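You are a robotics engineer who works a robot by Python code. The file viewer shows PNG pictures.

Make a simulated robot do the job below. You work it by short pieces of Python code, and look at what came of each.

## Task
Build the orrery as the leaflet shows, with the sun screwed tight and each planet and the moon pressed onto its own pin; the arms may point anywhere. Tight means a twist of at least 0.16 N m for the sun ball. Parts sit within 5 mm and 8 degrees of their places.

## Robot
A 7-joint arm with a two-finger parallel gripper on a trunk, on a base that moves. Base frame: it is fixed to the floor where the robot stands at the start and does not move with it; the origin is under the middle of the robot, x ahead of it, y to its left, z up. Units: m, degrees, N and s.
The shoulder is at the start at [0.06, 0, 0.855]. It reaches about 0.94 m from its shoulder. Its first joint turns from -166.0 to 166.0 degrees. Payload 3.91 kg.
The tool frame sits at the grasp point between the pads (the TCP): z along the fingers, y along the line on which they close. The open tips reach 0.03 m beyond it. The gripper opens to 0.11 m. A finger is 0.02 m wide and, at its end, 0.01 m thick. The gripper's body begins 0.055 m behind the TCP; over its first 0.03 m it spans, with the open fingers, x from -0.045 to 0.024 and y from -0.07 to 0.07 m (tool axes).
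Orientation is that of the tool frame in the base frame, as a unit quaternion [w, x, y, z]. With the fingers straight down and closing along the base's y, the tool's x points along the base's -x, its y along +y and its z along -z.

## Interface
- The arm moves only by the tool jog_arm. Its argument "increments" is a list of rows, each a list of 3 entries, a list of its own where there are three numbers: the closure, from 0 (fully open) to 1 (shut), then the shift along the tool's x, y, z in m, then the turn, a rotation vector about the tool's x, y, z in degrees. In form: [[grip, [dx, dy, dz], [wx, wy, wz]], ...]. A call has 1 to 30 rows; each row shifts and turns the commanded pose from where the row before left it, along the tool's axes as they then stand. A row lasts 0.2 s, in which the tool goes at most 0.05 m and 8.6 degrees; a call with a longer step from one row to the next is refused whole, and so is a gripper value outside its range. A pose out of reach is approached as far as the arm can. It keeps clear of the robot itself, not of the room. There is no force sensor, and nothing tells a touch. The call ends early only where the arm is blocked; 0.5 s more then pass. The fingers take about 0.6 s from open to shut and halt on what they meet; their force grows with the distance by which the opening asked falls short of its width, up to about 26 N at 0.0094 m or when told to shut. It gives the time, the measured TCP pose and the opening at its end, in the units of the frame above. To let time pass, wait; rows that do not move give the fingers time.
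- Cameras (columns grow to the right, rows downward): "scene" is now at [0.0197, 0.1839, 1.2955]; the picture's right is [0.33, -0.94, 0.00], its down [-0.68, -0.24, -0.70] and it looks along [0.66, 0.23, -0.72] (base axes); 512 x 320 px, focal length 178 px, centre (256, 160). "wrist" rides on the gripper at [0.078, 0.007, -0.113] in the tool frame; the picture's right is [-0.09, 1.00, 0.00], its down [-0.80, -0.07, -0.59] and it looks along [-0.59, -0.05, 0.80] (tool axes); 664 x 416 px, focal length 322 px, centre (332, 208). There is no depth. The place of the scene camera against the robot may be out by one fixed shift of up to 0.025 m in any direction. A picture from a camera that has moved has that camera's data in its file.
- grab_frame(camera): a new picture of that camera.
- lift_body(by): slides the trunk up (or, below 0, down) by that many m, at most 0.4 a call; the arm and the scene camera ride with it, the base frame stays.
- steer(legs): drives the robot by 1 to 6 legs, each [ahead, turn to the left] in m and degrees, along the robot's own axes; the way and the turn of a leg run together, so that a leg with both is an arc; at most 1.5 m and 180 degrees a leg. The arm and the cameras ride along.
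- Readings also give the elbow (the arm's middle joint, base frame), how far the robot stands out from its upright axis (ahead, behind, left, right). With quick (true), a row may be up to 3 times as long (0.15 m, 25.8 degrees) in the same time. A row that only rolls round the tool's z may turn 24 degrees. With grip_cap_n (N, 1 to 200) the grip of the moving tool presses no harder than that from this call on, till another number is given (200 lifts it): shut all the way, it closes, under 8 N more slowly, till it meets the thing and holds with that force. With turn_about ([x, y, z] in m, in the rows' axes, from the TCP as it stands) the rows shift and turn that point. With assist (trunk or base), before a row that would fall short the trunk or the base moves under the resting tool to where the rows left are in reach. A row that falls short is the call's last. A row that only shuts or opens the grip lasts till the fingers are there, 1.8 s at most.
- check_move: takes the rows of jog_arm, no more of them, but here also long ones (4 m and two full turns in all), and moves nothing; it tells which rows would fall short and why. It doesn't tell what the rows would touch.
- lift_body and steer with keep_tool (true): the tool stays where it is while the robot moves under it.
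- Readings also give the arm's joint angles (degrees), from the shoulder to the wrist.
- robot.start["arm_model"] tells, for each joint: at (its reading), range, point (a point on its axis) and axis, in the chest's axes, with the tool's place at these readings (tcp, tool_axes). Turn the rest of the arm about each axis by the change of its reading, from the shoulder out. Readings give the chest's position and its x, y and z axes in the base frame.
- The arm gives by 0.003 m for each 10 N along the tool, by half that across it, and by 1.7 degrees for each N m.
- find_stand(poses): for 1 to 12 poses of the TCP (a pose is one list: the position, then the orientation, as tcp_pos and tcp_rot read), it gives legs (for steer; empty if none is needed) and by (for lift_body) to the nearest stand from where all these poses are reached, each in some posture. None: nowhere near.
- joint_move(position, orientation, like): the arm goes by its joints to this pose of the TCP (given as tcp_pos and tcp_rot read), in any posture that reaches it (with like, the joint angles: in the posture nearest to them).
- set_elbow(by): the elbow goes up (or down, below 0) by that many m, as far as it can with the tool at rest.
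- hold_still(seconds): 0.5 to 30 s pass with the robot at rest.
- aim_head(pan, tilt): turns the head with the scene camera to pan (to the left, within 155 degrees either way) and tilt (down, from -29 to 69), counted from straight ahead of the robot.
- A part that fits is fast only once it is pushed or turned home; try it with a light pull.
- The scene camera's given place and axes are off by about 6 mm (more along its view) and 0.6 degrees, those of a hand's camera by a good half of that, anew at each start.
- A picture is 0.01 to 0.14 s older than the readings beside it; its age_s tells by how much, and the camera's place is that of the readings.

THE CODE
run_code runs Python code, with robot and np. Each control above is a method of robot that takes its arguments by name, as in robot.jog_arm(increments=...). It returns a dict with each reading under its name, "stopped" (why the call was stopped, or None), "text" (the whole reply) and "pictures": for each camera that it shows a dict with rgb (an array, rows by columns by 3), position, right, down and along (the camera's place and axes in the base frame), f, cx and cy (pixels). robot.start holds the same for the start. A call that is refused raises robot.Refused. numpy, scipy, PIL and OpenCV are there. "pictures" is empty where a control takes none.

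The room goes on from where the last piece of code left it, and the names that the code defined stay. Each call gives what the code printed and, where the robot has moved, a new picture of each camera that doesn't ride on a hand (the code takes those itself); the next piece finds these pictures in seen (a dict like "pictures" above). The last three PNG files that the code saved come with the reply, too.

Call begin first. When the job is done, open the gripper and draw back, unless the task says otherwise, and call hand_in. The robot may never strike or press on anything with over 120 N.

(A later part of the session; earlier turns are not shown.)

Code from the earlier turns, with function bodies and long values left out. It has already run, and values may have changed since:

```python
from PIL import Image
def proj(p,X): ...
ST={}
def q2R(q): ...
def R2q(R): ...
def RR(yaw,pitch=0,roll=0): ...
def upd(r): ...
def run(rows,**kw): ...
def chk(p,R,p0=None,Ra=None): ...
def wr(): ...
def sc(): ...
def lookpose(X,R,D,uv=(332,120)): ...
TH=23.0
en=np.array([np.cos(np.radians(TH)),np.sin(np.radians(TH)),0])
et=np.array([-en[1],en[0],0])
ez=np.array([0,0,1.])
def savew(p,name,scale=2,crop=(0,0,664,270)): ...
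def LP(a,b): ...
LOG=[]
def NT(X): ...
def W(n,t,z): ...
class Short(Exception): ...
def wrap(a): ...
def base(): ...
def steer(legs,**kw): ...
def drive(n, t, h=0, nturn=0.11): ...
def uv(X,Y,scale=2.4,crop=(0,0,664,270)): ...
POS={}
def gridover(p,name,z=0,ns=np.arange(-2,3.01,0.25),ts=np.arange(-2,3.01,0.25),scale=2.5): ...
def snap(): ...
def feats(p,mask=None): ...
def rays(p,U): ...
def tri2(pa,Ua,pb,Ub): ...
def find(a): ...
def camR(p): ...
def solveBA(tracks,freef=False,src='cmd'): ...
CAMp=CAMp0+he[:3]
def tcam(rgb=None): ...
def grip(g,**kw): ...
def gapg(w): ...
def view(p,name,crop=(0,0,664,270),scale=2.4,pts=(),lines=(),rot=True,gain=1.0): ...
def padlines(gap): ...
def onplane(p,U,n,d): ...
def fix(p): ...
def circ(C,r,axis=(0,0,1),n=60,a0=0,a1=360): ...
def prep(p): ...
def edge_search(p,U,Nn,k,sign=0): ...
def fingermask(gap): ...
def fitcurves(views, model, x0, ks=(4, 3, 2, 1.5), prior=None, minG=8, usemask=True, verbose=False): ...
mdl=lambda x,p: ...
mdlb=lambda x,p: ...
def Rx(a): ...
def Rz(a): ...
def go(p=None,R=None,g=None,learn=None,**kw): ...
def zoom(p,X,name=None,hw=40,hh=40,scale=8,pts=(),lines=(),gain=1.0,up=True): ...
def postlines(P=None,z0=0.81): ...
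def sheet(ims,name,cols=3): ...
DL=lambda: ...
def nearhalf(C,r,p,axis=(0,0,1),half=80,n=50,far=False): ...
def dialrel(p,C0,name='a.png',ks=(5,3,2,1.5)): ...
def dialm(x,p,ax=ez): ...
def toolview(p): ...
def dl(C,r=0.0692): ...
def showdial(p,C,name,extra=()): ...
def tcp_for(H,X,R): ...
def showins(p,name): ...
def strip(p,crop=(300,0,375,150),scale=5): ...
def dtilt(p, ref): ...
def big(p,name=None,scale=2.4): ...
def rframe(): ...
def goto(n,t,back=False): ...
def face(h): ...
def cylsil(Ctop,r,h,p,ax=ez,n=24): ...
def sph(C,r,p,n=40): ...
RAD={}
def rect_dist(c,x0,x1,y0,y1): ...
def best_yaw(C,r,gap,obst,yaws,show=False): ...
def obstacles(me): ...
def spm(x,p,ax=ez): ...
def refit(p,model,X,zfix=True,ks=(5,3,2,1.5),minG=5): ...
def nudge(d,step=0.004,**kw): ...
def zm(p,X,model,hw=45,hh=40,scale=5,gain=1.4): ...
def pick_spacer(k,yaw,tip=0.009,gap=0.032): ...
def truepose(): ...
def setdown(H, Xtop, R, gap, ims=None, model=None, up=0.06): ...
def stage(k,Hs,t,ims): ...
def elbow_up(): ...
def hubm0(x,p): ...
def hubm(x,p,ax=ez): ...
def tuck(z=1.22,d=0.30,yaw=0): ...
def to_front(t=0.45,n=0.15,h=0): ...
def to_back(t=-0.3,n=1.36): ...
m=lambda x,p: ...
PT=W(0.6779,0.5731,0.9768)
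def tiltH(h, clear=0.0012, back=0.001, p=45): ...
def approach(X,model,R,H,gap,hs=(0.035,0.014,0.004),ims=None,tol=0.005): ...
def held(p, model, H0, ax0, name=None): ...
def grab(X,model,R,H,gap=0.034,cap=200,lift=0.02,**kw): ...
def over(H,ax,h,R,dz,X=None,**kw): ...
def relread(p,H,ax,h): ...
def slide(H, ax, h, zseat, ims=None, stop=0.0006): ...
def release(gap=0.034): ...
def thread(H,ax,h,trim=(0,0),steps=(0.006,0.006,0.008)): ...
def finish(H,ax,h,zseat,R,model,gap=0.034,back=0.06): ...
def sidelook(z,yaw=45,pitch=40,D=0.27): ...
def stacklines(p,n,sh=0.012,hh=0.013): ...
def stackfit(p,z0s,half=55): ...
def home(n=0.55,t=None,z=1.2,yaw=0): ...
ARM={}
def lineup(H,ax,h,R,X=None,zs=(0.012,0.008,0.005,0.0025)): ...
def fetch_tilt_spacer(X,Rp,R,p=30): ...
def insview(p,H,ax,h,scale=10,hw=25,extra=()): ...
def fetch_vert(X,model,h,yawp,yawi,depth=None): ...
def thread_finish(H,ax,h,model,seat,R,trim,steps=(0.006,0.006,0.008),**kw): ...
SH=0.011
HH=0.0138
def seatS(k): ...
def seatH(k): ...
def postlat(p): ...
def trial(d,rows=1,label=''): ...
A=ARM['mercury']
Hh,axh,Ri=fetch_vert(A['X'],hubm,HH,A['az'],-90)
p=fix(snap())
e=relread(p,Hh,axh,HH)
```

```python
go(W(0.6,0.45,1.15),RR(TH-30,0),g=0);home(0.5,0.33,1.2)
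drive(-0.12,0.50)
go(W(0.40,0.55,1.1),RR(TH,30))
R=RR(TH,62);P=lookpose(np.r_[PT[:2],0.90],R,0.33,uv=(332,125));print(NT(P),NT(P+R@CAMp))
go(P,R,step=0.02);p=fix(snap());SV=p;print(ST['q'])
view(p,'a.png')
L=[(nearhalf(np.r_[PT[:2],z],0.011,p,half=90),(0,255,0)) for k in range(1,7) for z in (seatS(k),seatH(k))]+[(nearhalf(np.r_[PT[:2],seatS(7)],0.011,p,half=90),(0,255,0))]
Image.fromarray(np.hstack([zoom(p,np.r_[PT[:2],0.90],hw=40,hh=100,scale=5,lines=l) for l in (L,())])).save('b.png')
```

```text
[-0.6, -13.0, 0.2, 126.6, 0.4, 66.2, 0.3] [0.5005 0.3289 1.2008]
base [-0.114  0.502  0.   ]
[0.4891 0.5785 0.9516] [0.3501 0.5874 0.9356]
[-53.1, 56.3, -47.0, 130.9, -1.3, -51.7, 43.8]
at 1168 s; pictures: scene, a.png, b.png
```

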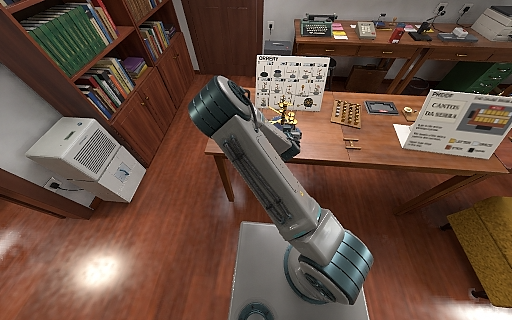

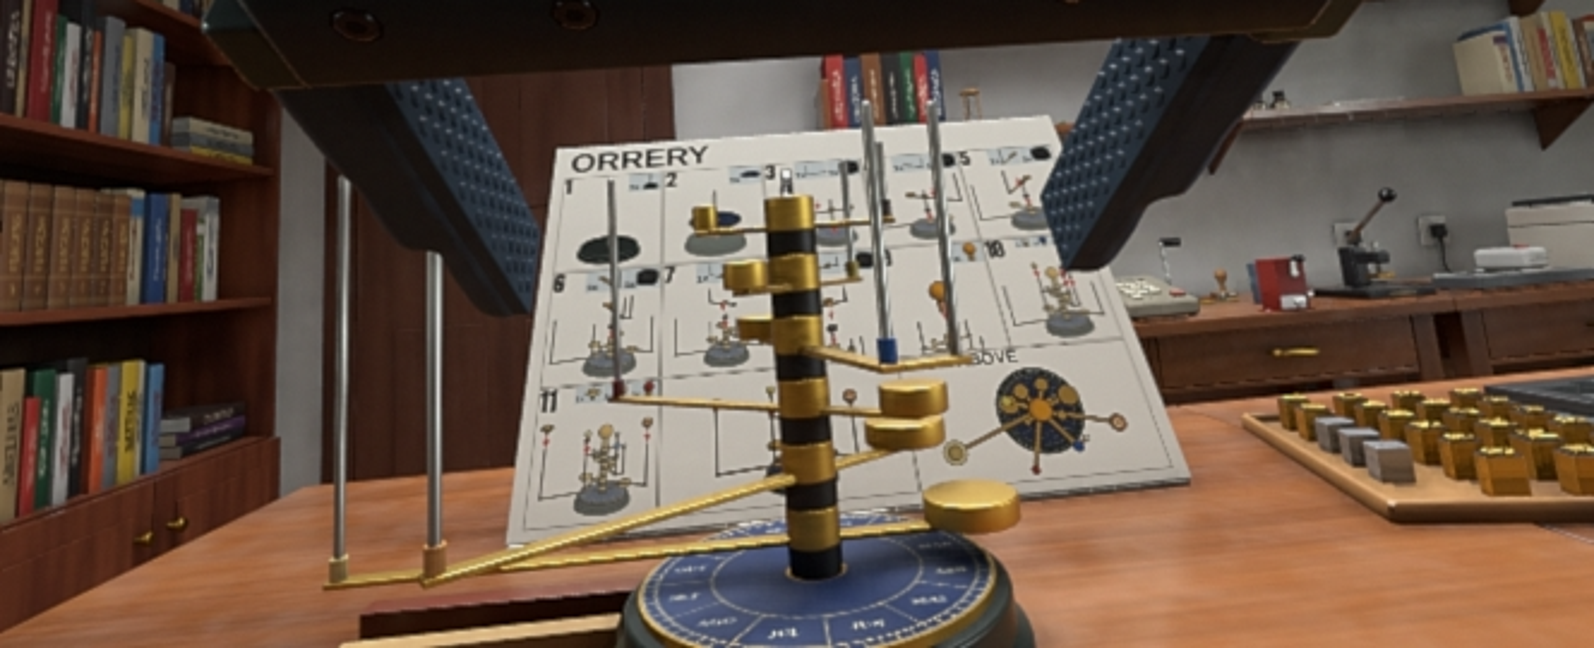

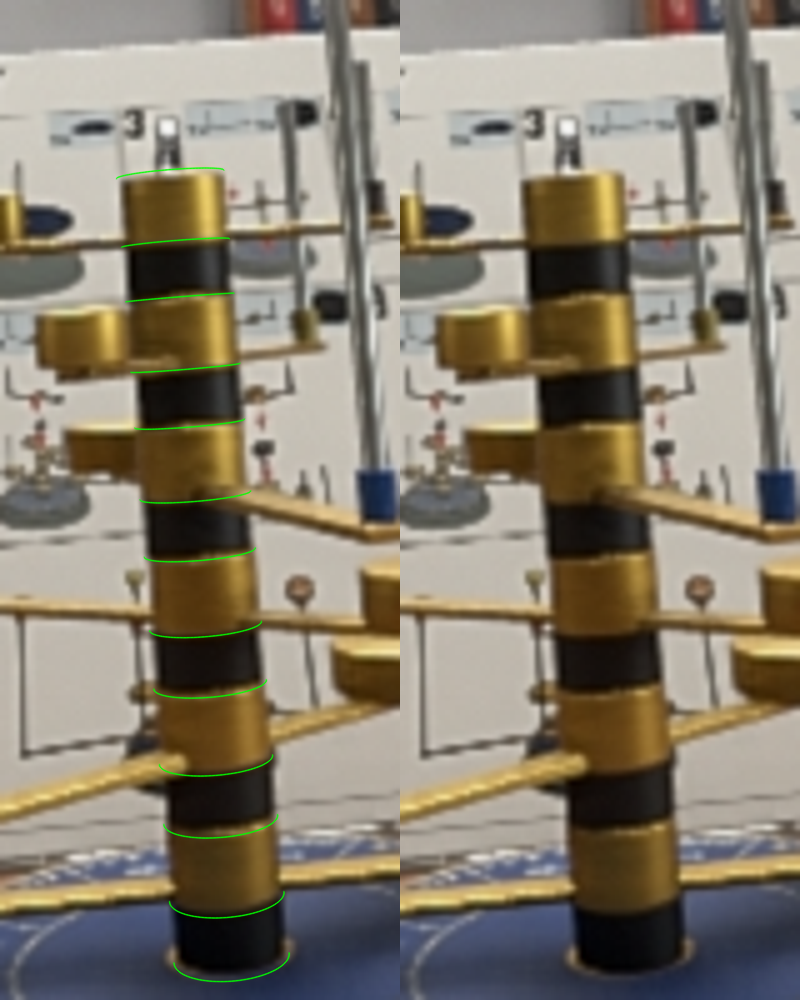

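```python
print({k:(NT(v).round(4),RAD.get(k)) for k,v in POS.items()})
```

```text
{'saturn': (array([ 0.8728, -0.2161,  0.8118]), np.float64(0.021881270219490427)), 'mercury': (array([ 0.8728, -0.2668,  0.8047]), np.float64(0.006885045441868288)), 'mars': (array([ 0.8725, -0.311 ,  0.8054]), np.float64(0.00772305258767262)), 'venus': (array([ 0.8725, -0.3556,  0.8075]), np.float64(0.009282158472270732)), 'jupiter': (array([ 0.8723, -0.4   ,  0.8169]), np.float64(0.015234637200203328)), 'earth': (array([ 0.872 , -0.4445,  0.8077]), np.float64(0.009630419554002399)), 'moon': (array([ 0.8718, -0.4891,  0.8033]), np.float64(0.00568450997534968)), 'sun': (array([ 0.8714, -0.542 ,  0.8378]), np.float64(0.021810187755542856)), 'sp1': (array([ 0.8113, -0.2699,  0.8017]), None), 'sp2': (array([ 0.8242, -0.3172,  0.8016]), None), 'sp3': (array([ 0.8298, -0.3736,  0.8017]), None), 'sp4': (array([ 0.8367, -0.4169,  0.8017]), None), 'sp5': (array([ 0.8292, -0.4504,  0.8019]), None), 'sp6': (array([ 0.8181, -0.5211,  0.801 ]), None), 'hub': (array([ 0.9429, -0.3547,  0.7918]), None), 'cw': (array([ 0.9449, -0.286 ,  0.7903]), None), 'pinb': (array([ 0.9437, -0.5364,  0.7821]), None), 'pint': (array([ 0.9439, -0.538 ,  0.9345]), None), 'peg1': (array([ 0.818 , -0.2546,  0.795 ]), None), 'peg2': (array([ 0.8175, -0.303 ,  0.7945]), None), 'peg3': (array([ 0.8174, -0.3529,  0.7942]), None), 'peg4': (array([ 0.8181, -0.4025,  0.7947]), None), 'peg6': (array([ 0.8173, -0.5009,  0.7944]), None), 'bcorner': (array([ 0.7983, -0.5565,  0.7778]), None), 'tcorner': (array([ 1.0145, -0.5417,  0.837 ]), None), 'mast1': (array([ 0.9559, -0.656 ,  0.8827]), None), 'green': (array([ 0.9078, -0.6613,  0.8999]), None), 'chase': (array([ 0.9719, -0.1704,  0.7868]), None), 'bc': (array([ 0.7993, -0.1997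,  0.7919]), None), 'screw': (array([ 0.8172, -0.5404,  0.7917]), None), 'peg5': (array([ 0.8175, -0.452 ,  0.7945]), None), 'hubS': (array([0.529 , 0.601 , 0.7935]), None), 'hubJ': (array([0.5343, 0.621 , 0.7938]), None)}
at 1168 s; pictures: none, as the robot has not moved
```

```python
go(W(0.42,0.57,1.03),step=0.02)
go(W(0.38,0.55,1.15),RR(TH,30),step=0.025)
go(W(0.30,0.52,1.2),RR(TH,0),step=0.025)
home(n=0.22,t=0.5,z=1.2)
tuck()
print(ST['q'],base())
to_back(t=-0.40,n=1.36)
print(ST['q'],NT(ST['p']))
```

```text
[0.1, -16.0, -0.7, 129.2, -0.2, 66.7, -0.8] [0.2192 0.4984 1.1999]
[-0.3, -21.1, -0.1, 129.8, 0.0, 71.2, 0.2] (np.float64(-0.11394171474491277), np.float64(0.5019208459916652), 0.0)
base [   1.36    -0.404 -179.8  ]
[-0.3, -21.0, -0.2, 129.8, 0.0, 71.2, 0.1] [ 1.0548 -0.4045  1.2182]
at 1217 s; pictures: scene
```

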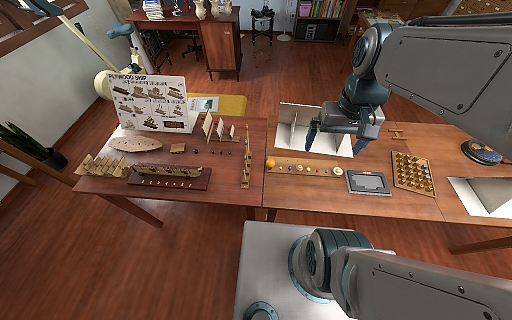

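```python
TB=TH+180
X=POS['sun'].copy();VS=[]
for yw,pt in [(0,30),(40,25),(0,0)]:
    R=RR(TB+yw,pt);P=lookpose(X-ez*0.015,R,0.2,uv=(332,110));print(NT(P),chk(P,R)[:150])
R=RR(TB,30);P=lookpose(X-ez*0.015,R,0.2,uv=(332,110))
go(np.r_[P[:2],1.08],RR(TB,0),g=0.0,step=0.03);go(P,R,step=0.02)
p=fix(snap());VS.append(p);view(p,'a.png');print(ST['q'],NT(p['position']))
```

```text
[ 0.8966 -0.541   0.893 ] every row is in reach
[ 0.8853 -0.529   0.8949] every row is in reach
[ 0.8581 -0.541   0.8962] every row is in reach
[-56.4, 43.0, -34.6, 138.1, -15.6, -22.4, 50.8] [ 1.0233 -0.5512  0.953 ]
at 1222 s; pictures: scene, a.png
```

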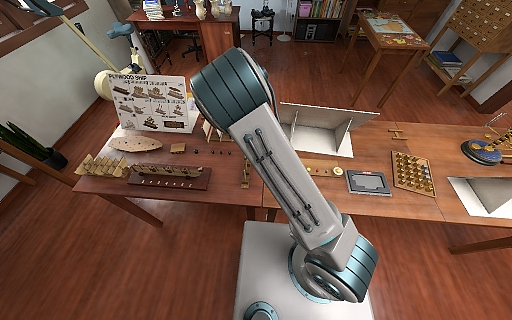

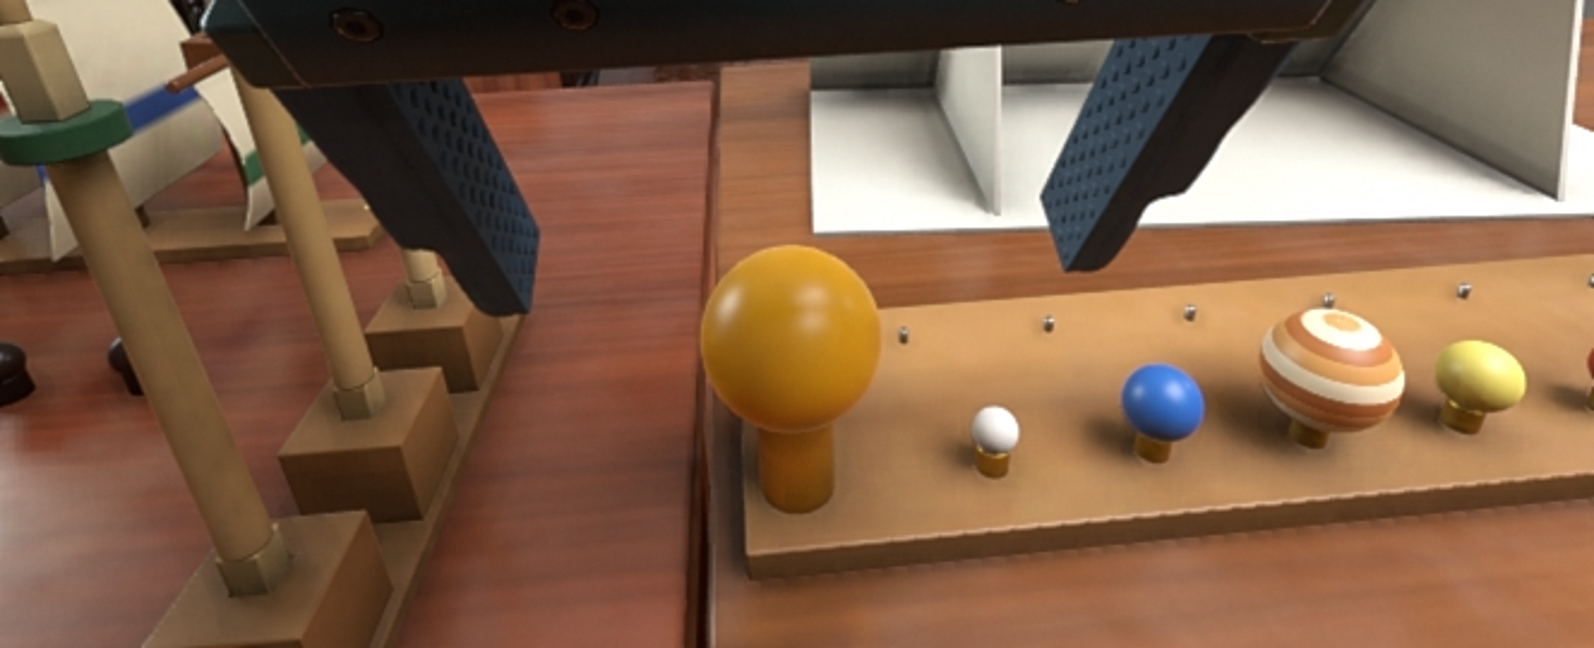

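```python
R=RR(TB,0)
go(W(0.8714,-0.535,0.96),R,g=gapg(0.075),step=0.015);elbow_up();print(ST['q'])
go(W(0.8714,-0.541,0.905),R,step=0.012)
p=fix(snap());VS.append(p)
def m_sunfull(x,p):
    C=x[:3];r=x[3];L=x[4];rs=x[5];B=C-ez*L
    return [(sph(C,r,p),0),(nearhalf(B,rs,p,half=85,n=24),0)]
x=fitcurves(VS,m_sunfull,np.r_[POS['sun'],0.0218,0.047,0.009],verbose=True)
print(NT(x[:3]),x[3:])
sheet([zoom(q,x[:3]-ez*0.012,hw=65,hh=75,scale=5,lines=[(c,(0,255,0)) for c,_ in m_sunfull(x,q)],up=False,gain=1.3) for q in VS],'a.png',2)
```

```text
[-0.3, 32.0, 20.5, 117.1, -19.3, 34.0, 34.4]
n 122 med 0.17
[ 0.8721 -0.5439  0.8385] [0.0215 0.0471 0.0099]
at 1225 s; pictures: scene, a.png
```

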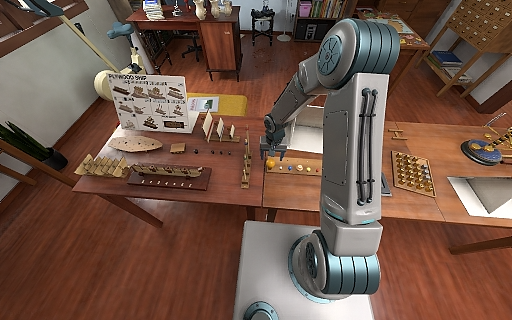

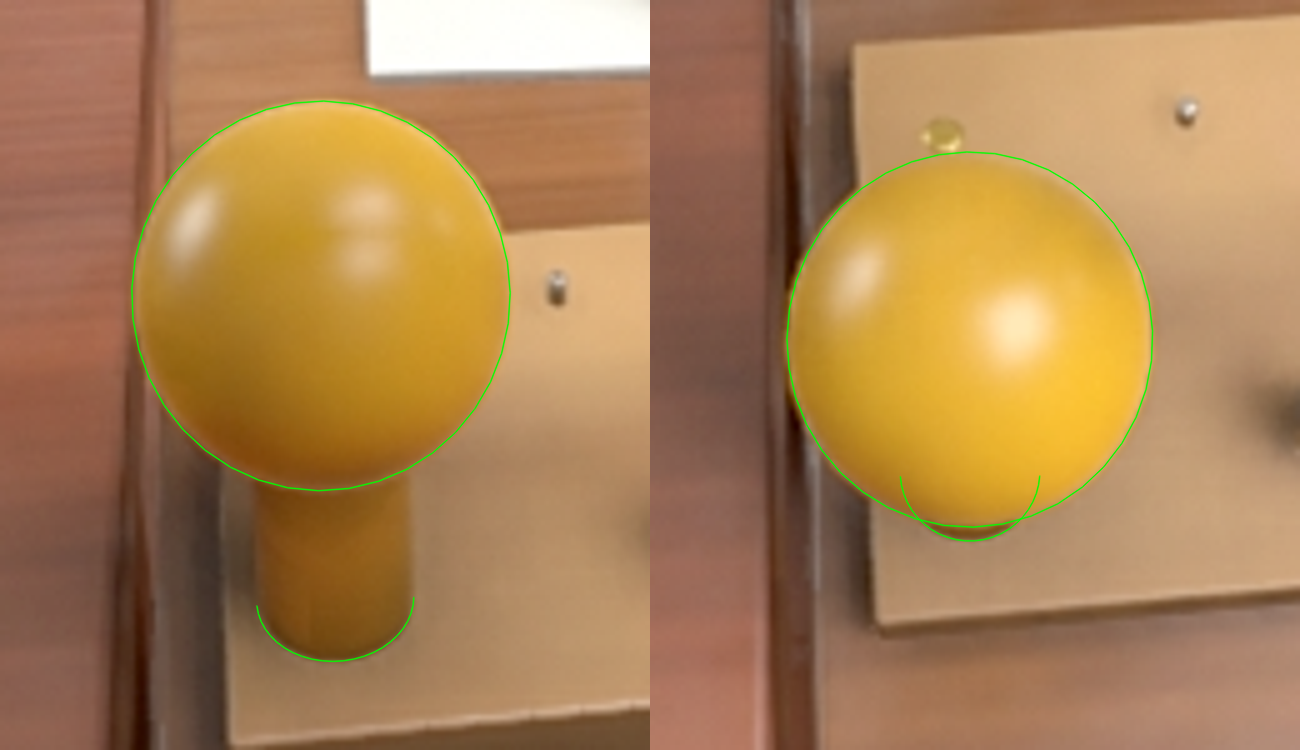

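```python
SUNR,SUNL,SUNS=x[3:];POS['sun']=x[:3].copy()
def m_sun(C,p,ax=ez): return [(sph(C,SUNR,p,n=60),0)]
Hs,axs,ims=grab(POS['sun'],m_sun,R,np.array([0,0,0.014]),gap=0.062,hs=(0.045,0.016,0.004),lift=0.02)
p=fix(snap());pS0=p
sheet(ims,'b.png',3);view(p,'a.png')
print(ST['q'],axs)
```

```text
grasp error (n,t,z mm) [ 2.1 -0.9  0.3]
gap 0.0428 held at [0.0016 0.0003 0.0134] shift mm [-0.5  0.3 -0.3]
[-7.6, 42.9, 13.0, 116.6, -23.9, 22.6, 39.2] [-0.0072 -0.0004 -1.    ]
at 1232 s; pictures: scene, b.png, a.png
```

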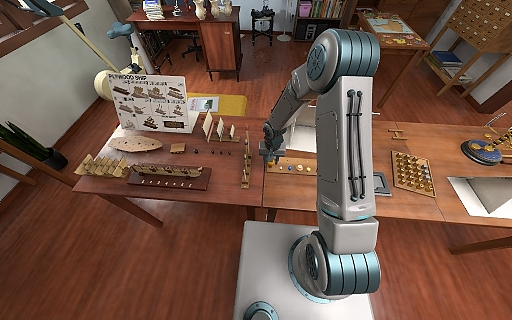

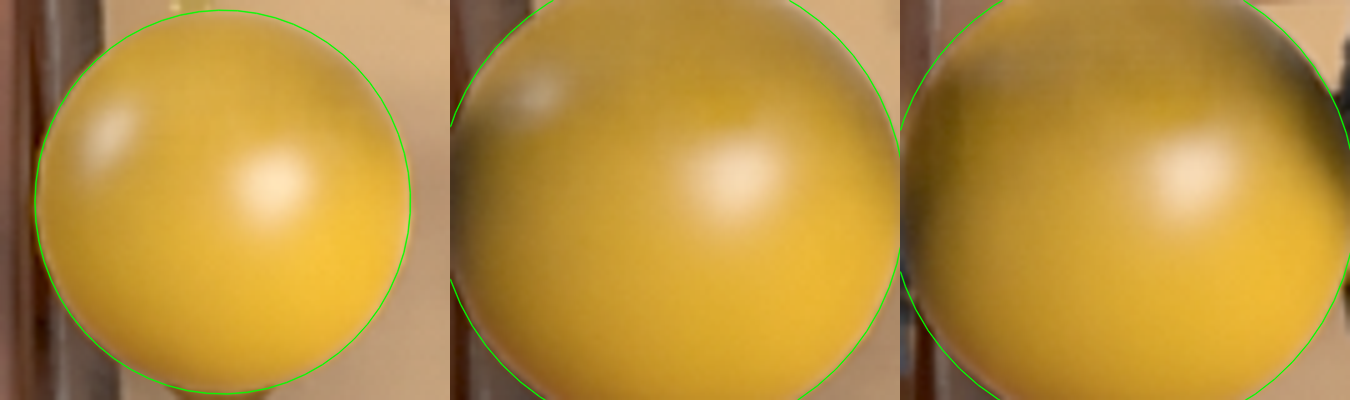

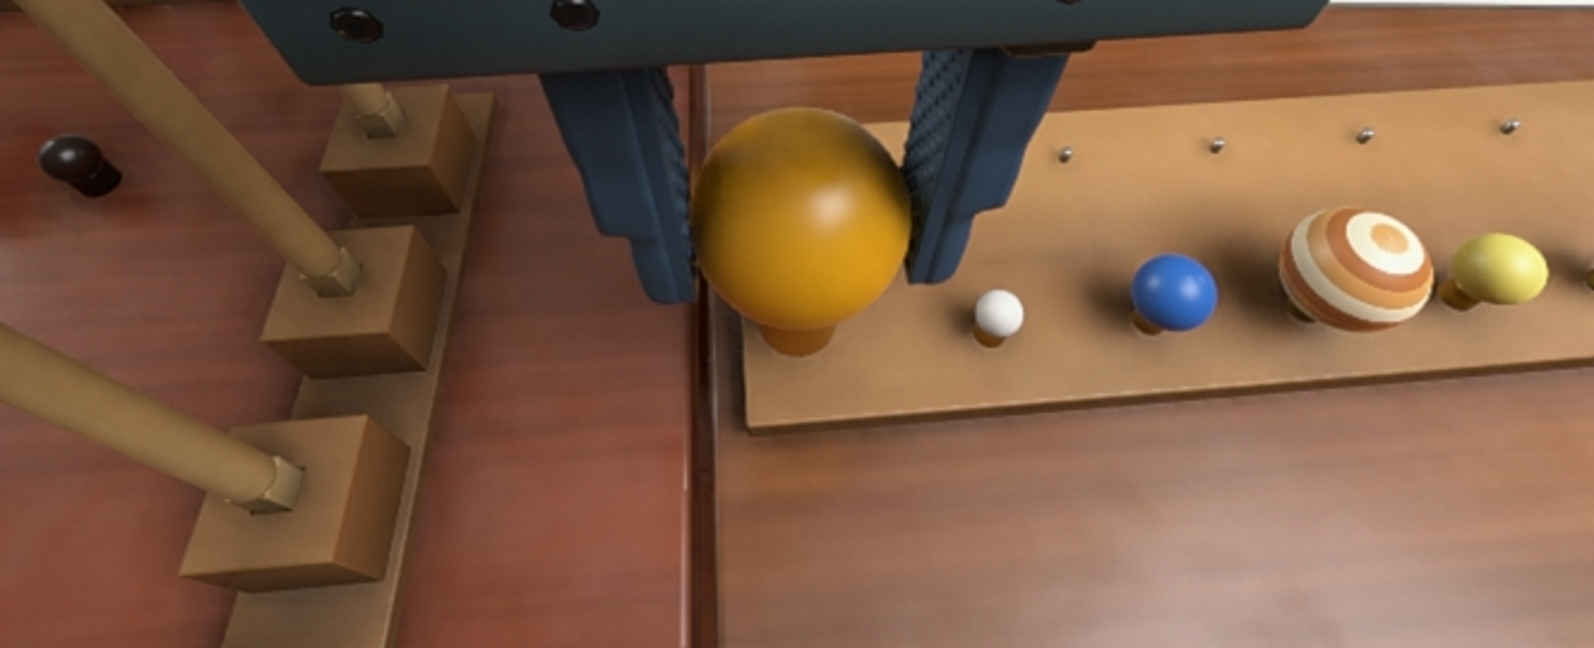

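```python
def sunheld(p,H0,B0=None):
    q=toolview(p)
    C=fitcurves([q],lambda x,q:[(sph(x,SUNR,q,n=80),0)],H0,ks=(3,2,1.2),minG=5)
    def mb(x,q):
        a=np.array([x[0],x[1],0]);a[2]=np.sqrt(SUNL**2-a@a);B=C+a
        return [(nearhalf(B,SUNS,q,axis=-a,half=62,n=30),0)]
    b=fitcurves([q],mb,[0,0] if B0 is None else (B0-C)[:2],ks=(4,3,2,1.2),minG=4)
    B=C+np.r_[b,np.sqrt(SUNL**2-b@b)]
    im=zoom(q,proj(q,C+np.array([0,0,0.008])),hw=60,hh=65,scale=5,lines=[(sph(C,SUNR,q),(0,255,0)),(mb(b,q)[0][0],(0,255,255))],gain=1.4,up=False)
    return C,B,im
C0,B0,im0=sunheld(pS0,Hs);print(C0,B0)
go(ST['cp']+ez*0.06,step=0.012)
go(W(0.90,-0.50,1.12),step=0.02)
p=fix(snap());C1,B1,im1=sunheld(p,C0,B0);print(C1,B1)
tuck();print(ST['q'],ST['gap'])
p=fix(snap());C2,B2,im2=sunheld(p,C0,B0);print(C2,B2)
sheet([im0,im1,im2],'a.png',3)
```

```text
[0.0008 0.0001 0.0145] [ 0.0009 -0.0001  0.0616]
[ 0.0005 -0.0002  0.0153] [ 0.0006 -0.0001  0.0623]
[19.2, -22.4, 13.4, 130.1, 5.4, 71.8, -8.2] 0.0428
[ 0.0003 -0.0002  0.0154] [ 0.0006 -0.0002  0.0625]
at 1238 s; pictures: scene, a.png
```

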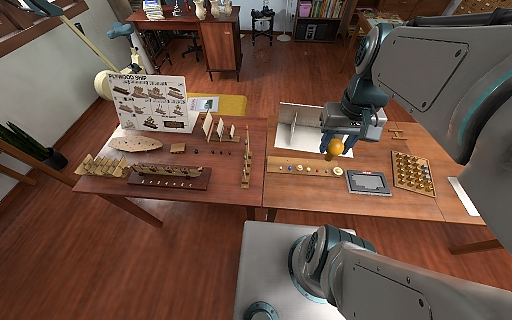

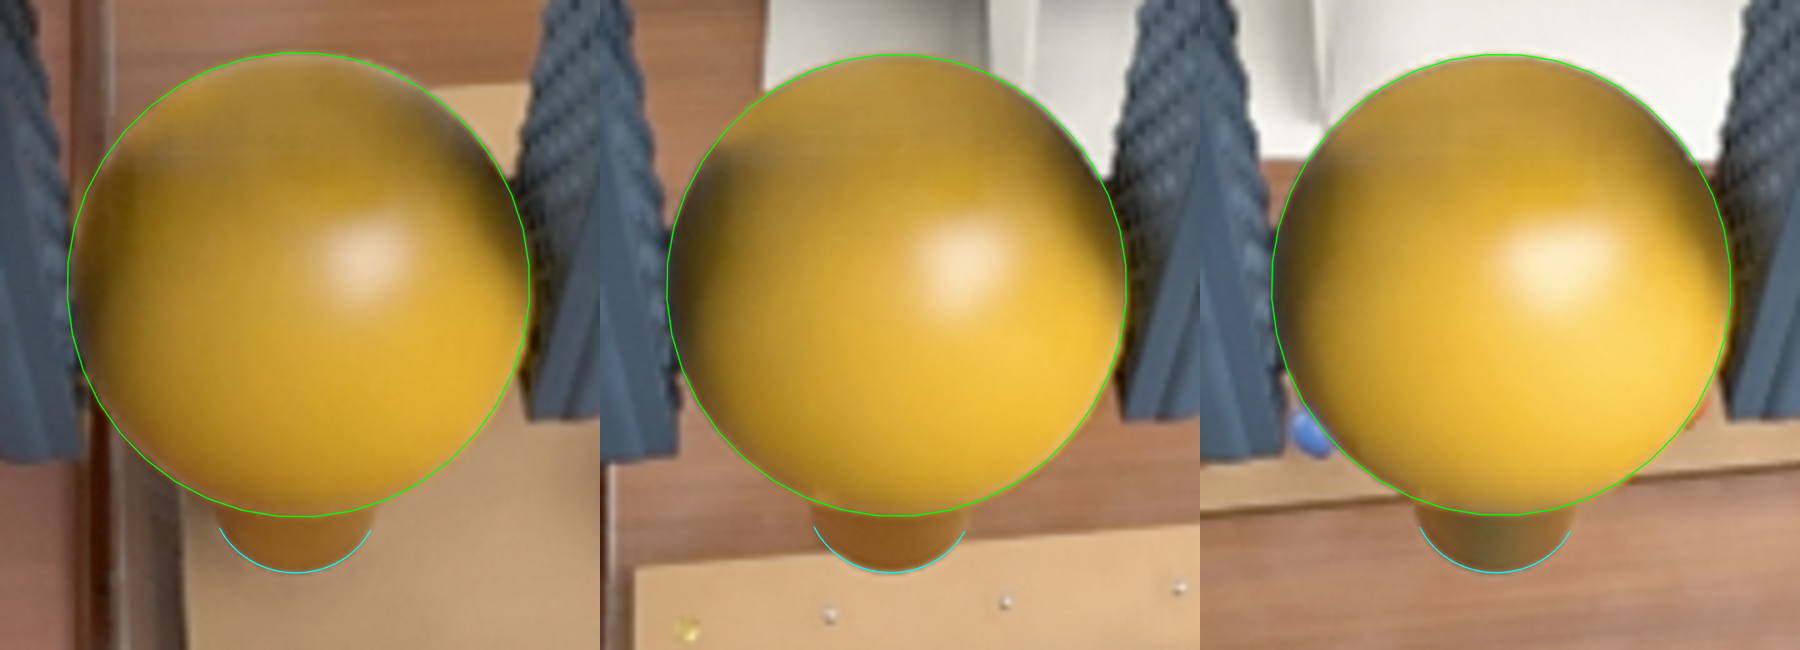

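```python
home(n=1.06,t=-0.404,z=1.22,yaw=180) if False else None
to_front(t=0.57,n=0.15)
print(ST['q'],ST['gap'],NT(ST['p']))
p=fix(snap());C2,B2,im2=sunheld(p,C0,B0);print(C2,B2)
view(p,'a.png',crop=(0,0,664,416),scale=2,pts=[proj(p,PT)])
```

```text
base [ 0.147  0.568 -0.8  ]
[19.1, -22.1, 13.6, 130.1, 5.3, 71.5, -8.0] 0.0428 [0.4503 0.5661 1.219 ]
[ 0.0005 -0.0001  0.015 ] [ 0.0007 -0.0001  0.062 ]
at 1283 s; pictures: scene, a.png
```

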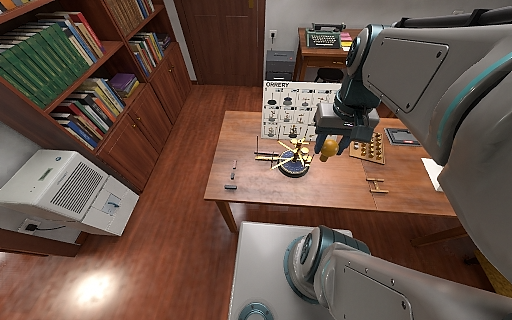

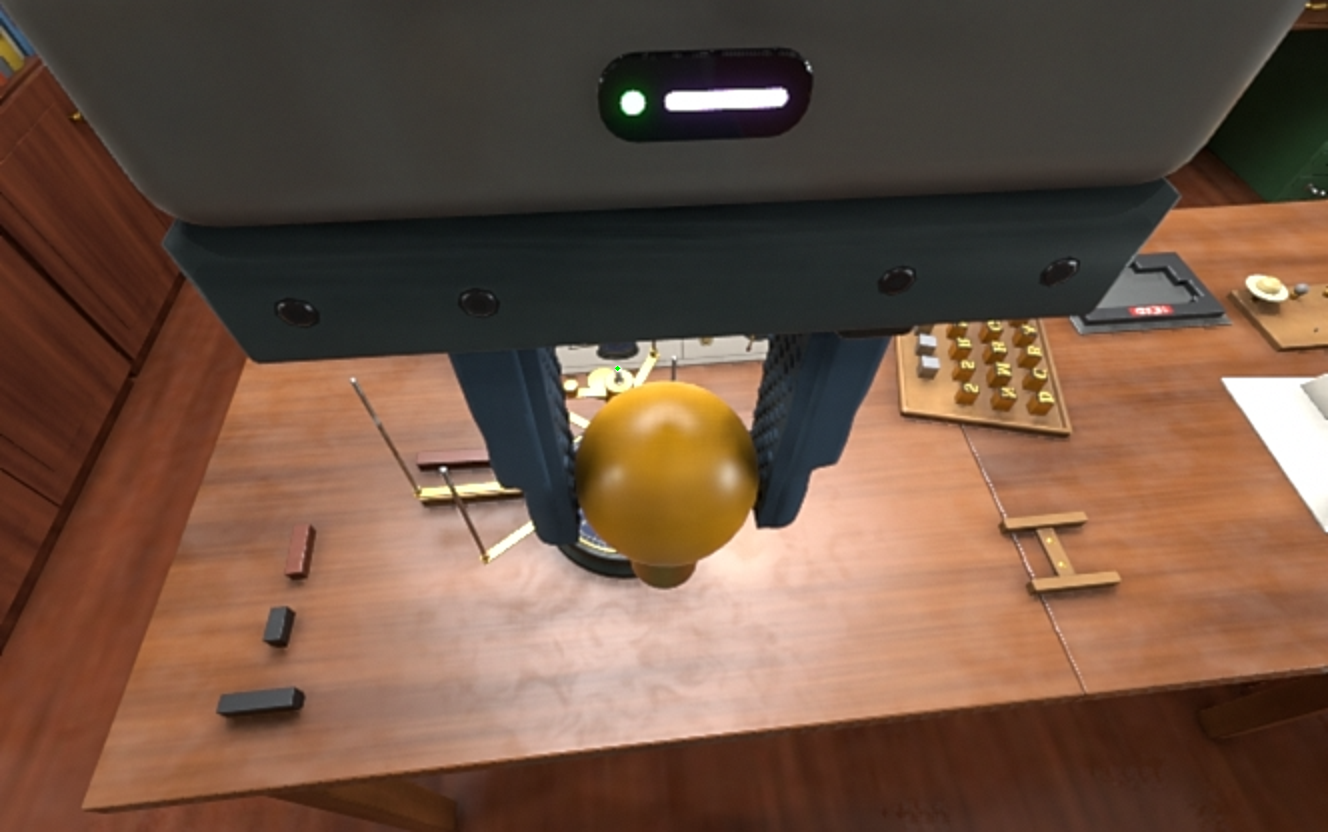

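```python
home(n=0.50,t=0.57,z=1.2)
CS=np.array([0.0013,0,0.0138]);BS=CS+np.array([0.0002,0,SUNL])
def sunover(yaw,dz,X=None,**kw):
    X=PT if X is None else X;R=RR(TH+yaw,0);return go(X+ez*dz-R@BS,R,**kw)
sunover(0,0.09,step=0.025);sunover(0,0.042,step=0.008)
VP=[]
for yw in (-90,0,75,150):
    sunover(yw,0.042,astep=12);p=fix(snap());VP.append(p);print(yw,ST['q'],(NT(p['P']+p['R']@BS-PT)*1000).round(1))
sheet([zoom(p,PT,hw=25,hh=25,scale=9,lines=[(l,(0,255,0)) for l in postlines()[:2]],up=False) for p in VP]+[zoom(p,PT,hw=25,hh=25,scale=9,up=False) for p in VP],'a.png',4)
view(VP[1],'b.png')
```

```text
[2.5, -12.4, 2.8, 126.2, 0.5, 66.2, -0.8] [0.5006 0.5692 1.1997]
-90 [-15.0, 21.7, -17.5, 107.5, 8.2, 51.9, 83.0] [ 0.9 -1.9 43.1]
0 [-0.7, 21.1, 0.5, 107.3, -0.3, 51.5, 0.6] [-0.   0.5 43.5]
75 [11.3, 21.7, 15.5, 107.3, -7.2, 51.9, -68.1] [ 0.7 -0.7 43.2]
150 [23.7, 23.4, 31.1, 107.8, -15.1, 53.0, -136.0] [-0.4 -0.5 43.4]
at 1295 s; pictures: scene, a.png, b.png
```

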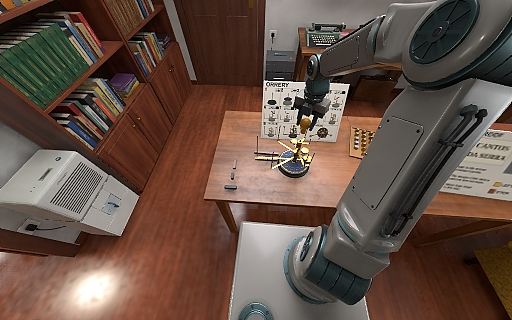

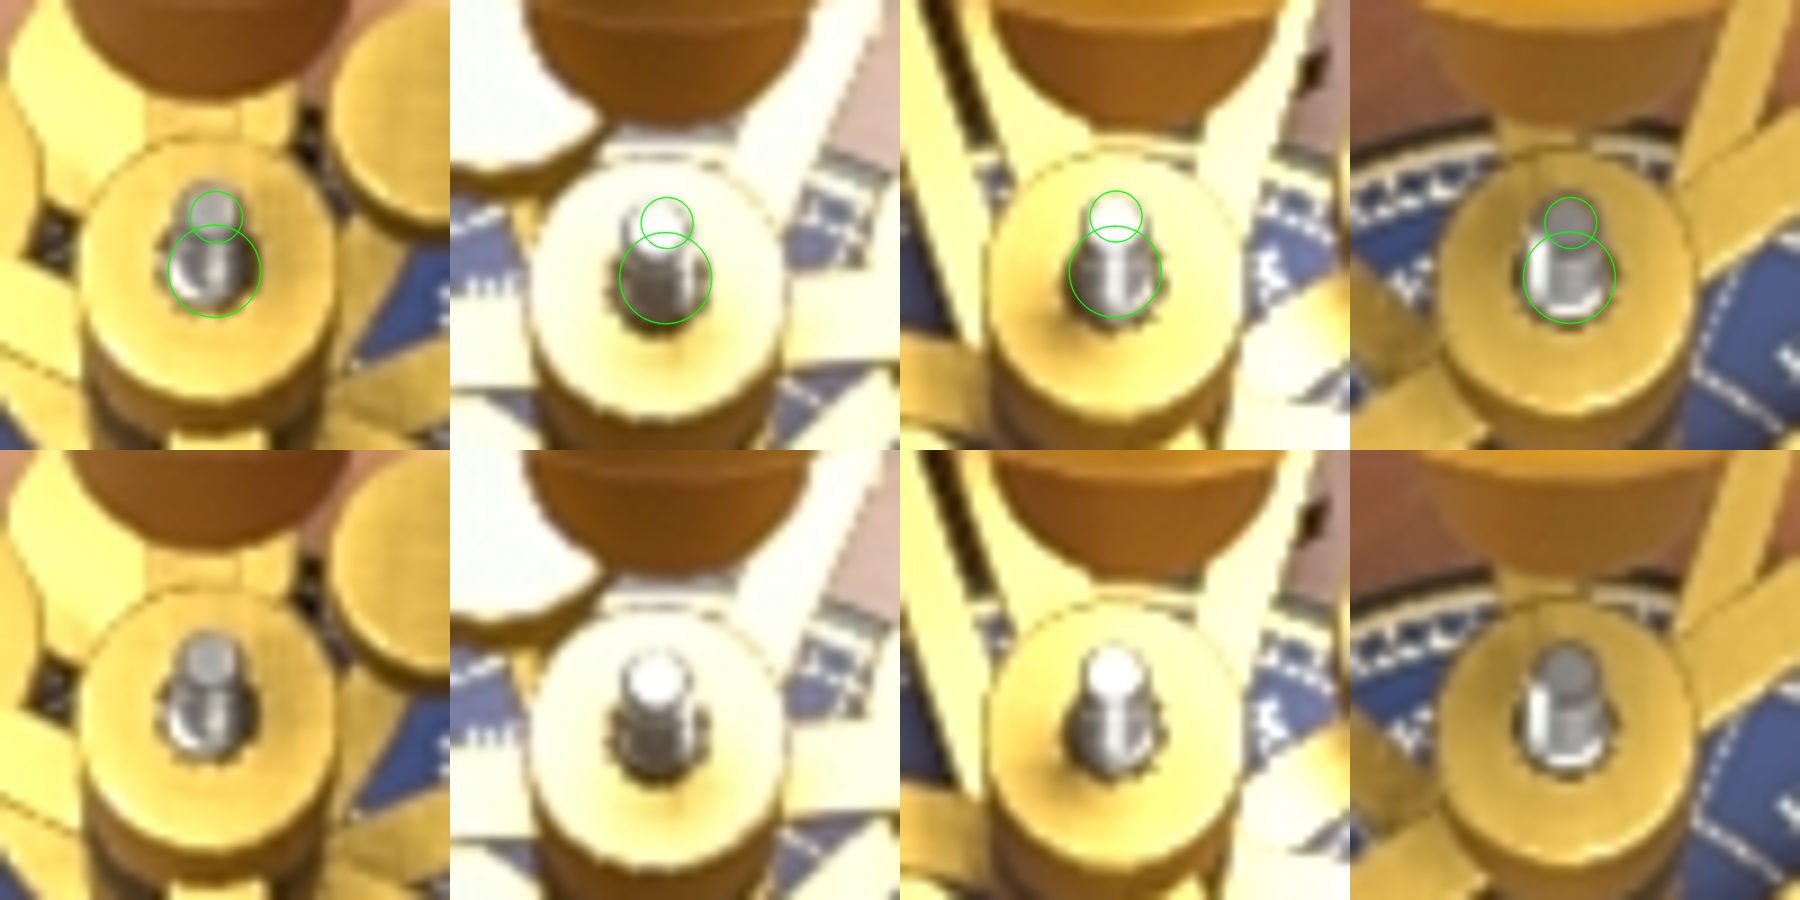

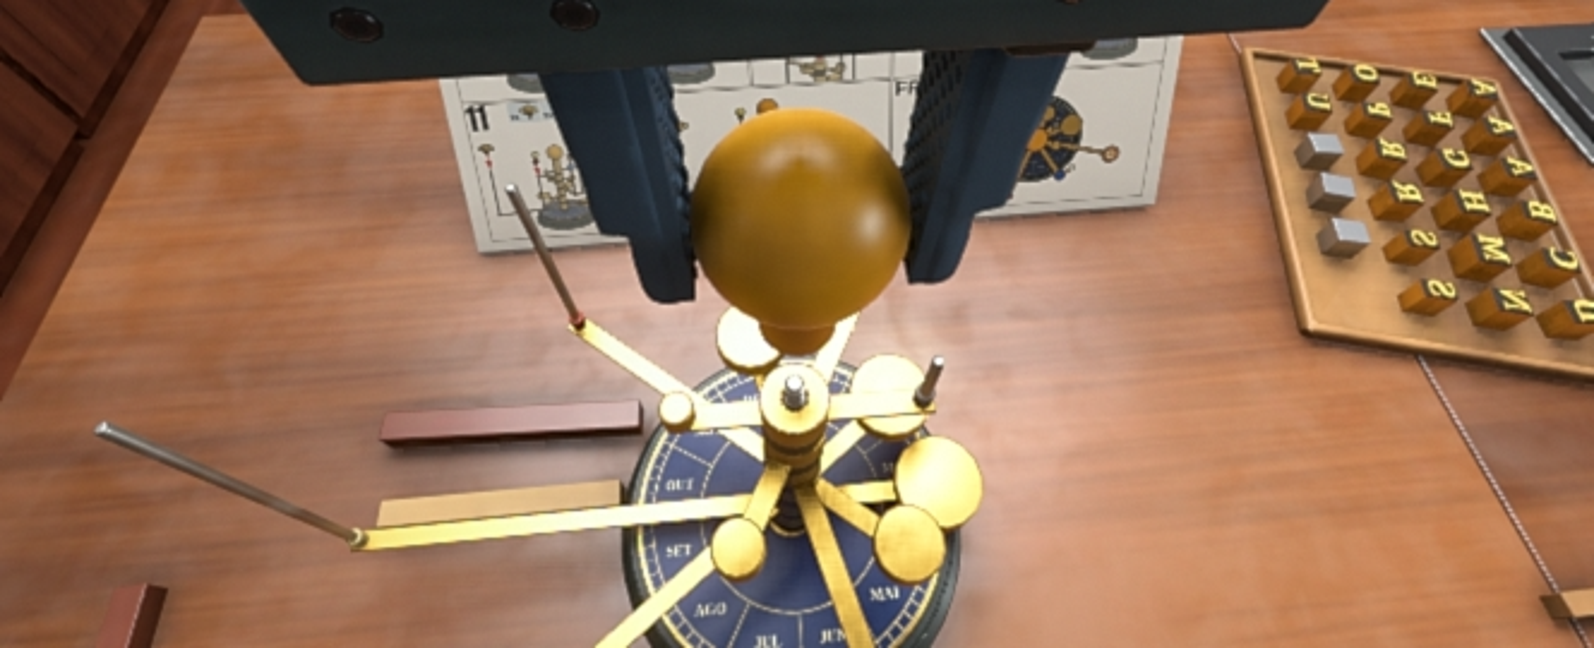

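```python
def srel(p=None):
    p=fix(snap()) if p is None else p
    return NT(p['P']+p['R']@BS-PT)*1000
def scmd(): return NT(ST['cp']+ST['cR']@BS-PT)*1000
sunover(150,0.018,step=0.005)
for g_,z in zip((0.6,0.5,0.4,0.3),(0.012,0.008,0.005,0.002)):
    e=srel();print(e.round(1),scmd().round(1))
    nudge(W(-g_*e[0]/1000,-g_*e[1]/1000,z-e[2]/1000),step=0.002)
ims=[]
for k in range(4):
    p=fix(snap());e=srel(p);C,B,im=sunheld(p,C0,B0);print('read',e.round(1),'cmd',scmd().round(1),'C',(C*1000).round(1),'B',(B*1000).round(1))
    ims.append(zoom(p,PT,hw=30,hh=30,scale=7,up=False,gain=1.3))
    if k<3: nudge([0,0,-0.0017],step=0.001)
sheet(ims,'a.png',4)
```

```text
[-0.6 -0.5 19. ] [ 0.  0. 18.]
[ 0.1 -1.  11.6] [ 0.4  0.3 11. ]
[-0.5 -0.5  7.3] [0.3 0.8 7.5]
[ 1.  -0.1  6.1] [0.5 1.  5.2]
read [-0.6 -0.2  1.7] cmd [0.2 1.  1.1] C [ 0.6 -0.1 15. ] B [ 0.8 -0.  62.1]
read [-0.3  0.   0.4] cmd [ 0.2  1.  -0.6] C [ 0.6 -0.1 15.1] B [ 0.8 -0.1 62.2]
read [ 0.8 -0.  -0.7] cmd [ 0.2  1.  -2.3] C [ 0.6 -0.1 15. ] B [ 0.8 -0.1 62.1]
read [ 0.1 -0.7 -3.2] cmd [ 0.2  1.  -4. ] C [ 0.6 -0.1 15. ] B [ 1.  -0.2 62.1]
at 1302 s; pictures: scene, a.png
```

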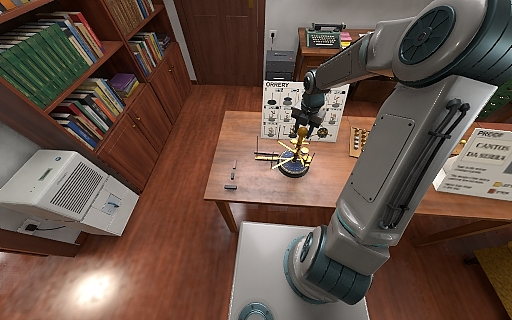

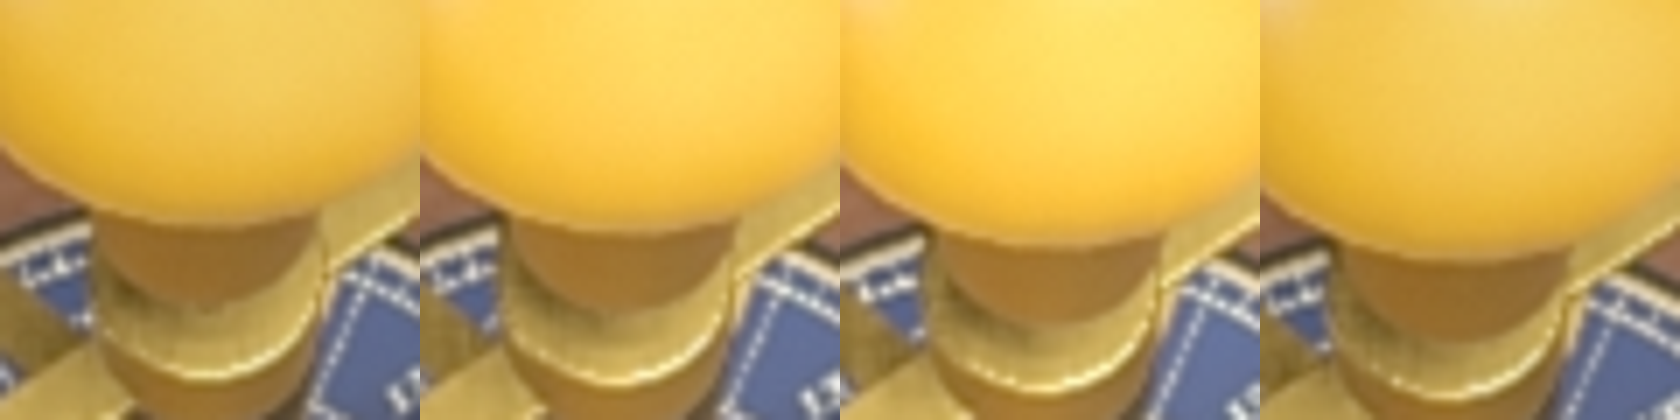

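```python
ims=[]
for k in range(6):
    nudge([0,0,-0.0014],step=0.001)
    p=fix(snap());e=srel(p);c=scmd();C,B,im=sunheld(p,C0,B0);print('read',e.round(1),'cmd',c.round(1),'C',(C*1000).round(1),'B',(B*1000).round(1))
    ims.append(zoom(p,PT,hw=30,hh=30,scale=7,up=False,gain=1.3))
    if e[2]-c[2]>2.6: break
sheet(ims,'a.png',3)
```

```text
read [-0.7  0.8 -5.3] cmd [ 0.2  1.  -5.4] C [ 0.6 -0.1 15.1] B [ 5.1  1.1 61.9]
read [ 0.2 -0.7 -6.5] cmd [ 0.2  1.  -6.8] C [ 0.9 -0.1 14.9] B [ 4.3  0.5 61.8]
read [ 0.2 -0.7 -6.5] cmd [ 0.2  1.  -8.2] C [ 0.9 -0.1 14.9] B [ 4.3  0.4 61.8]
read [ 0.3 -0.7 -6.5] cmd [ 0.2  1.  -9.6] C [ 0.9 -0.1 14.9] B [ 4.2  0.4 61.8]
at 1305 s; pictures: scene, a.png
```

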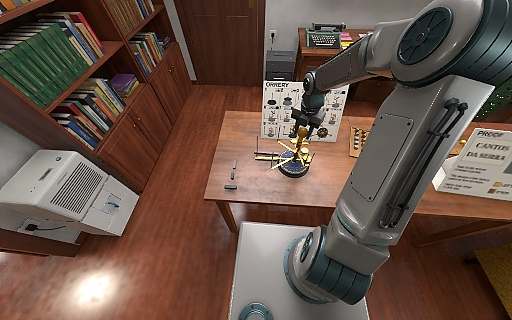

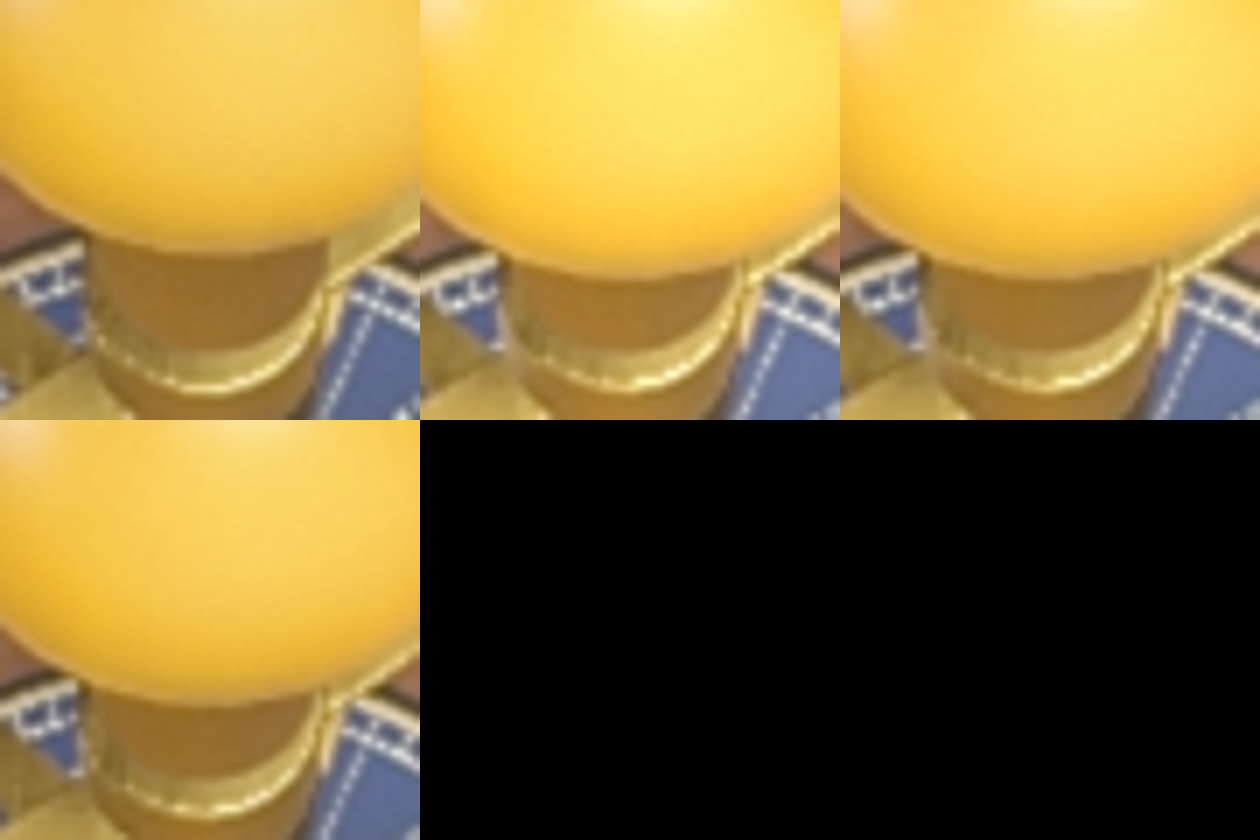

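```python
def azW(az,r,z): 
    a=np.radians(az);return np.r_[PT[:2],z]+r*(np.cos(a)*en+np.sin(a)*et)
ARMS={'saturn':(90,0.186),'jupiter':(125,0.143),'mars':(52,0.111),'earth':(195,0.087),'venus':(-30,0.0616),'mercury':(-90,0.0405)}
def pinpts(): return [azW(a,r,0.981) for a,r in ARMS.values()]
off=np.array([0.0,0.0008,0]) # lateral command offset (n,t)
def sunturn(yaw,dz,astep=6,**kw):
    return sunover(yaw,dz,X=PT+W(*off),astep=astep,learn=False,**kw)
ims=[];SL=[]
dz=-0.0088
sunturn(150,dz,step=0.001)
for yw in (120,60,0,-60,-120):
    sunturn(yw,dz);p=fix(snap());e=srel(p);c=scmd();SL.append((yw,e,c,p))
    print(yw,'read',e.round(1),'cmd',c.round(1),ST['q'],ST['gap'],LOG[-1][3].round(2))
    ims.append(view(p,None,crop=(130,0,530,260),scale=1.5,pts=[proj(p,x) for x in pinpts()]))
    dz=min(dz,e[2]/1000-0.0022)
sheet(ims,'a.png',3)
sheet([zoom(s[3],PT,hw=30,hh=30,scale=6,up=False,gain=1.3) for s in SL],'b.png',5)
```

```text
120 read [-0.4 -1.2 -6.4] cmd [ 0.   0.8 -8.8] [16.3, 26.8, 22.1, 110.4, -14.2, 45.4, -107.1] 0.0428 [-0.18 -0.18 -0.09]
60 read [-0.8 -0.3 -6. ] cmd [ 0.   0.8 -8.8] [5.4, 25.6, 8.4, 110.2, -5.5, 44.7, -54.8] 0.0428 [-0.16  0.01  0.11]
0 read [-0.7 -0.2 -6.5] cmd [ 0.   0.8 -8.8] [-5.3, 25.5, -5.1, 110.2, 3.1, 44.4, -2.4] 0.0428 [0.   0.   0.07]
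-60 read [-1.3  1.2 -7.5] cmd [ 0.   0.8 -8.8] [-16.5, 26.6, -19.0, 110.2, 11.6, 45.0, 50.4] 0.0428 [-0.04 -0.11 -0.2 ]
-120 read [-0.2 -0.  -7.4] cmd [ 0.   0.8 -9.7] [-27.4, 29.0, -33.0, 110.3, 21.1, 46.7, 102.3] 0.0428 [-0.16  0.01 -0.22]
at 1316 s; pictures: scene, a.png, b.png
```

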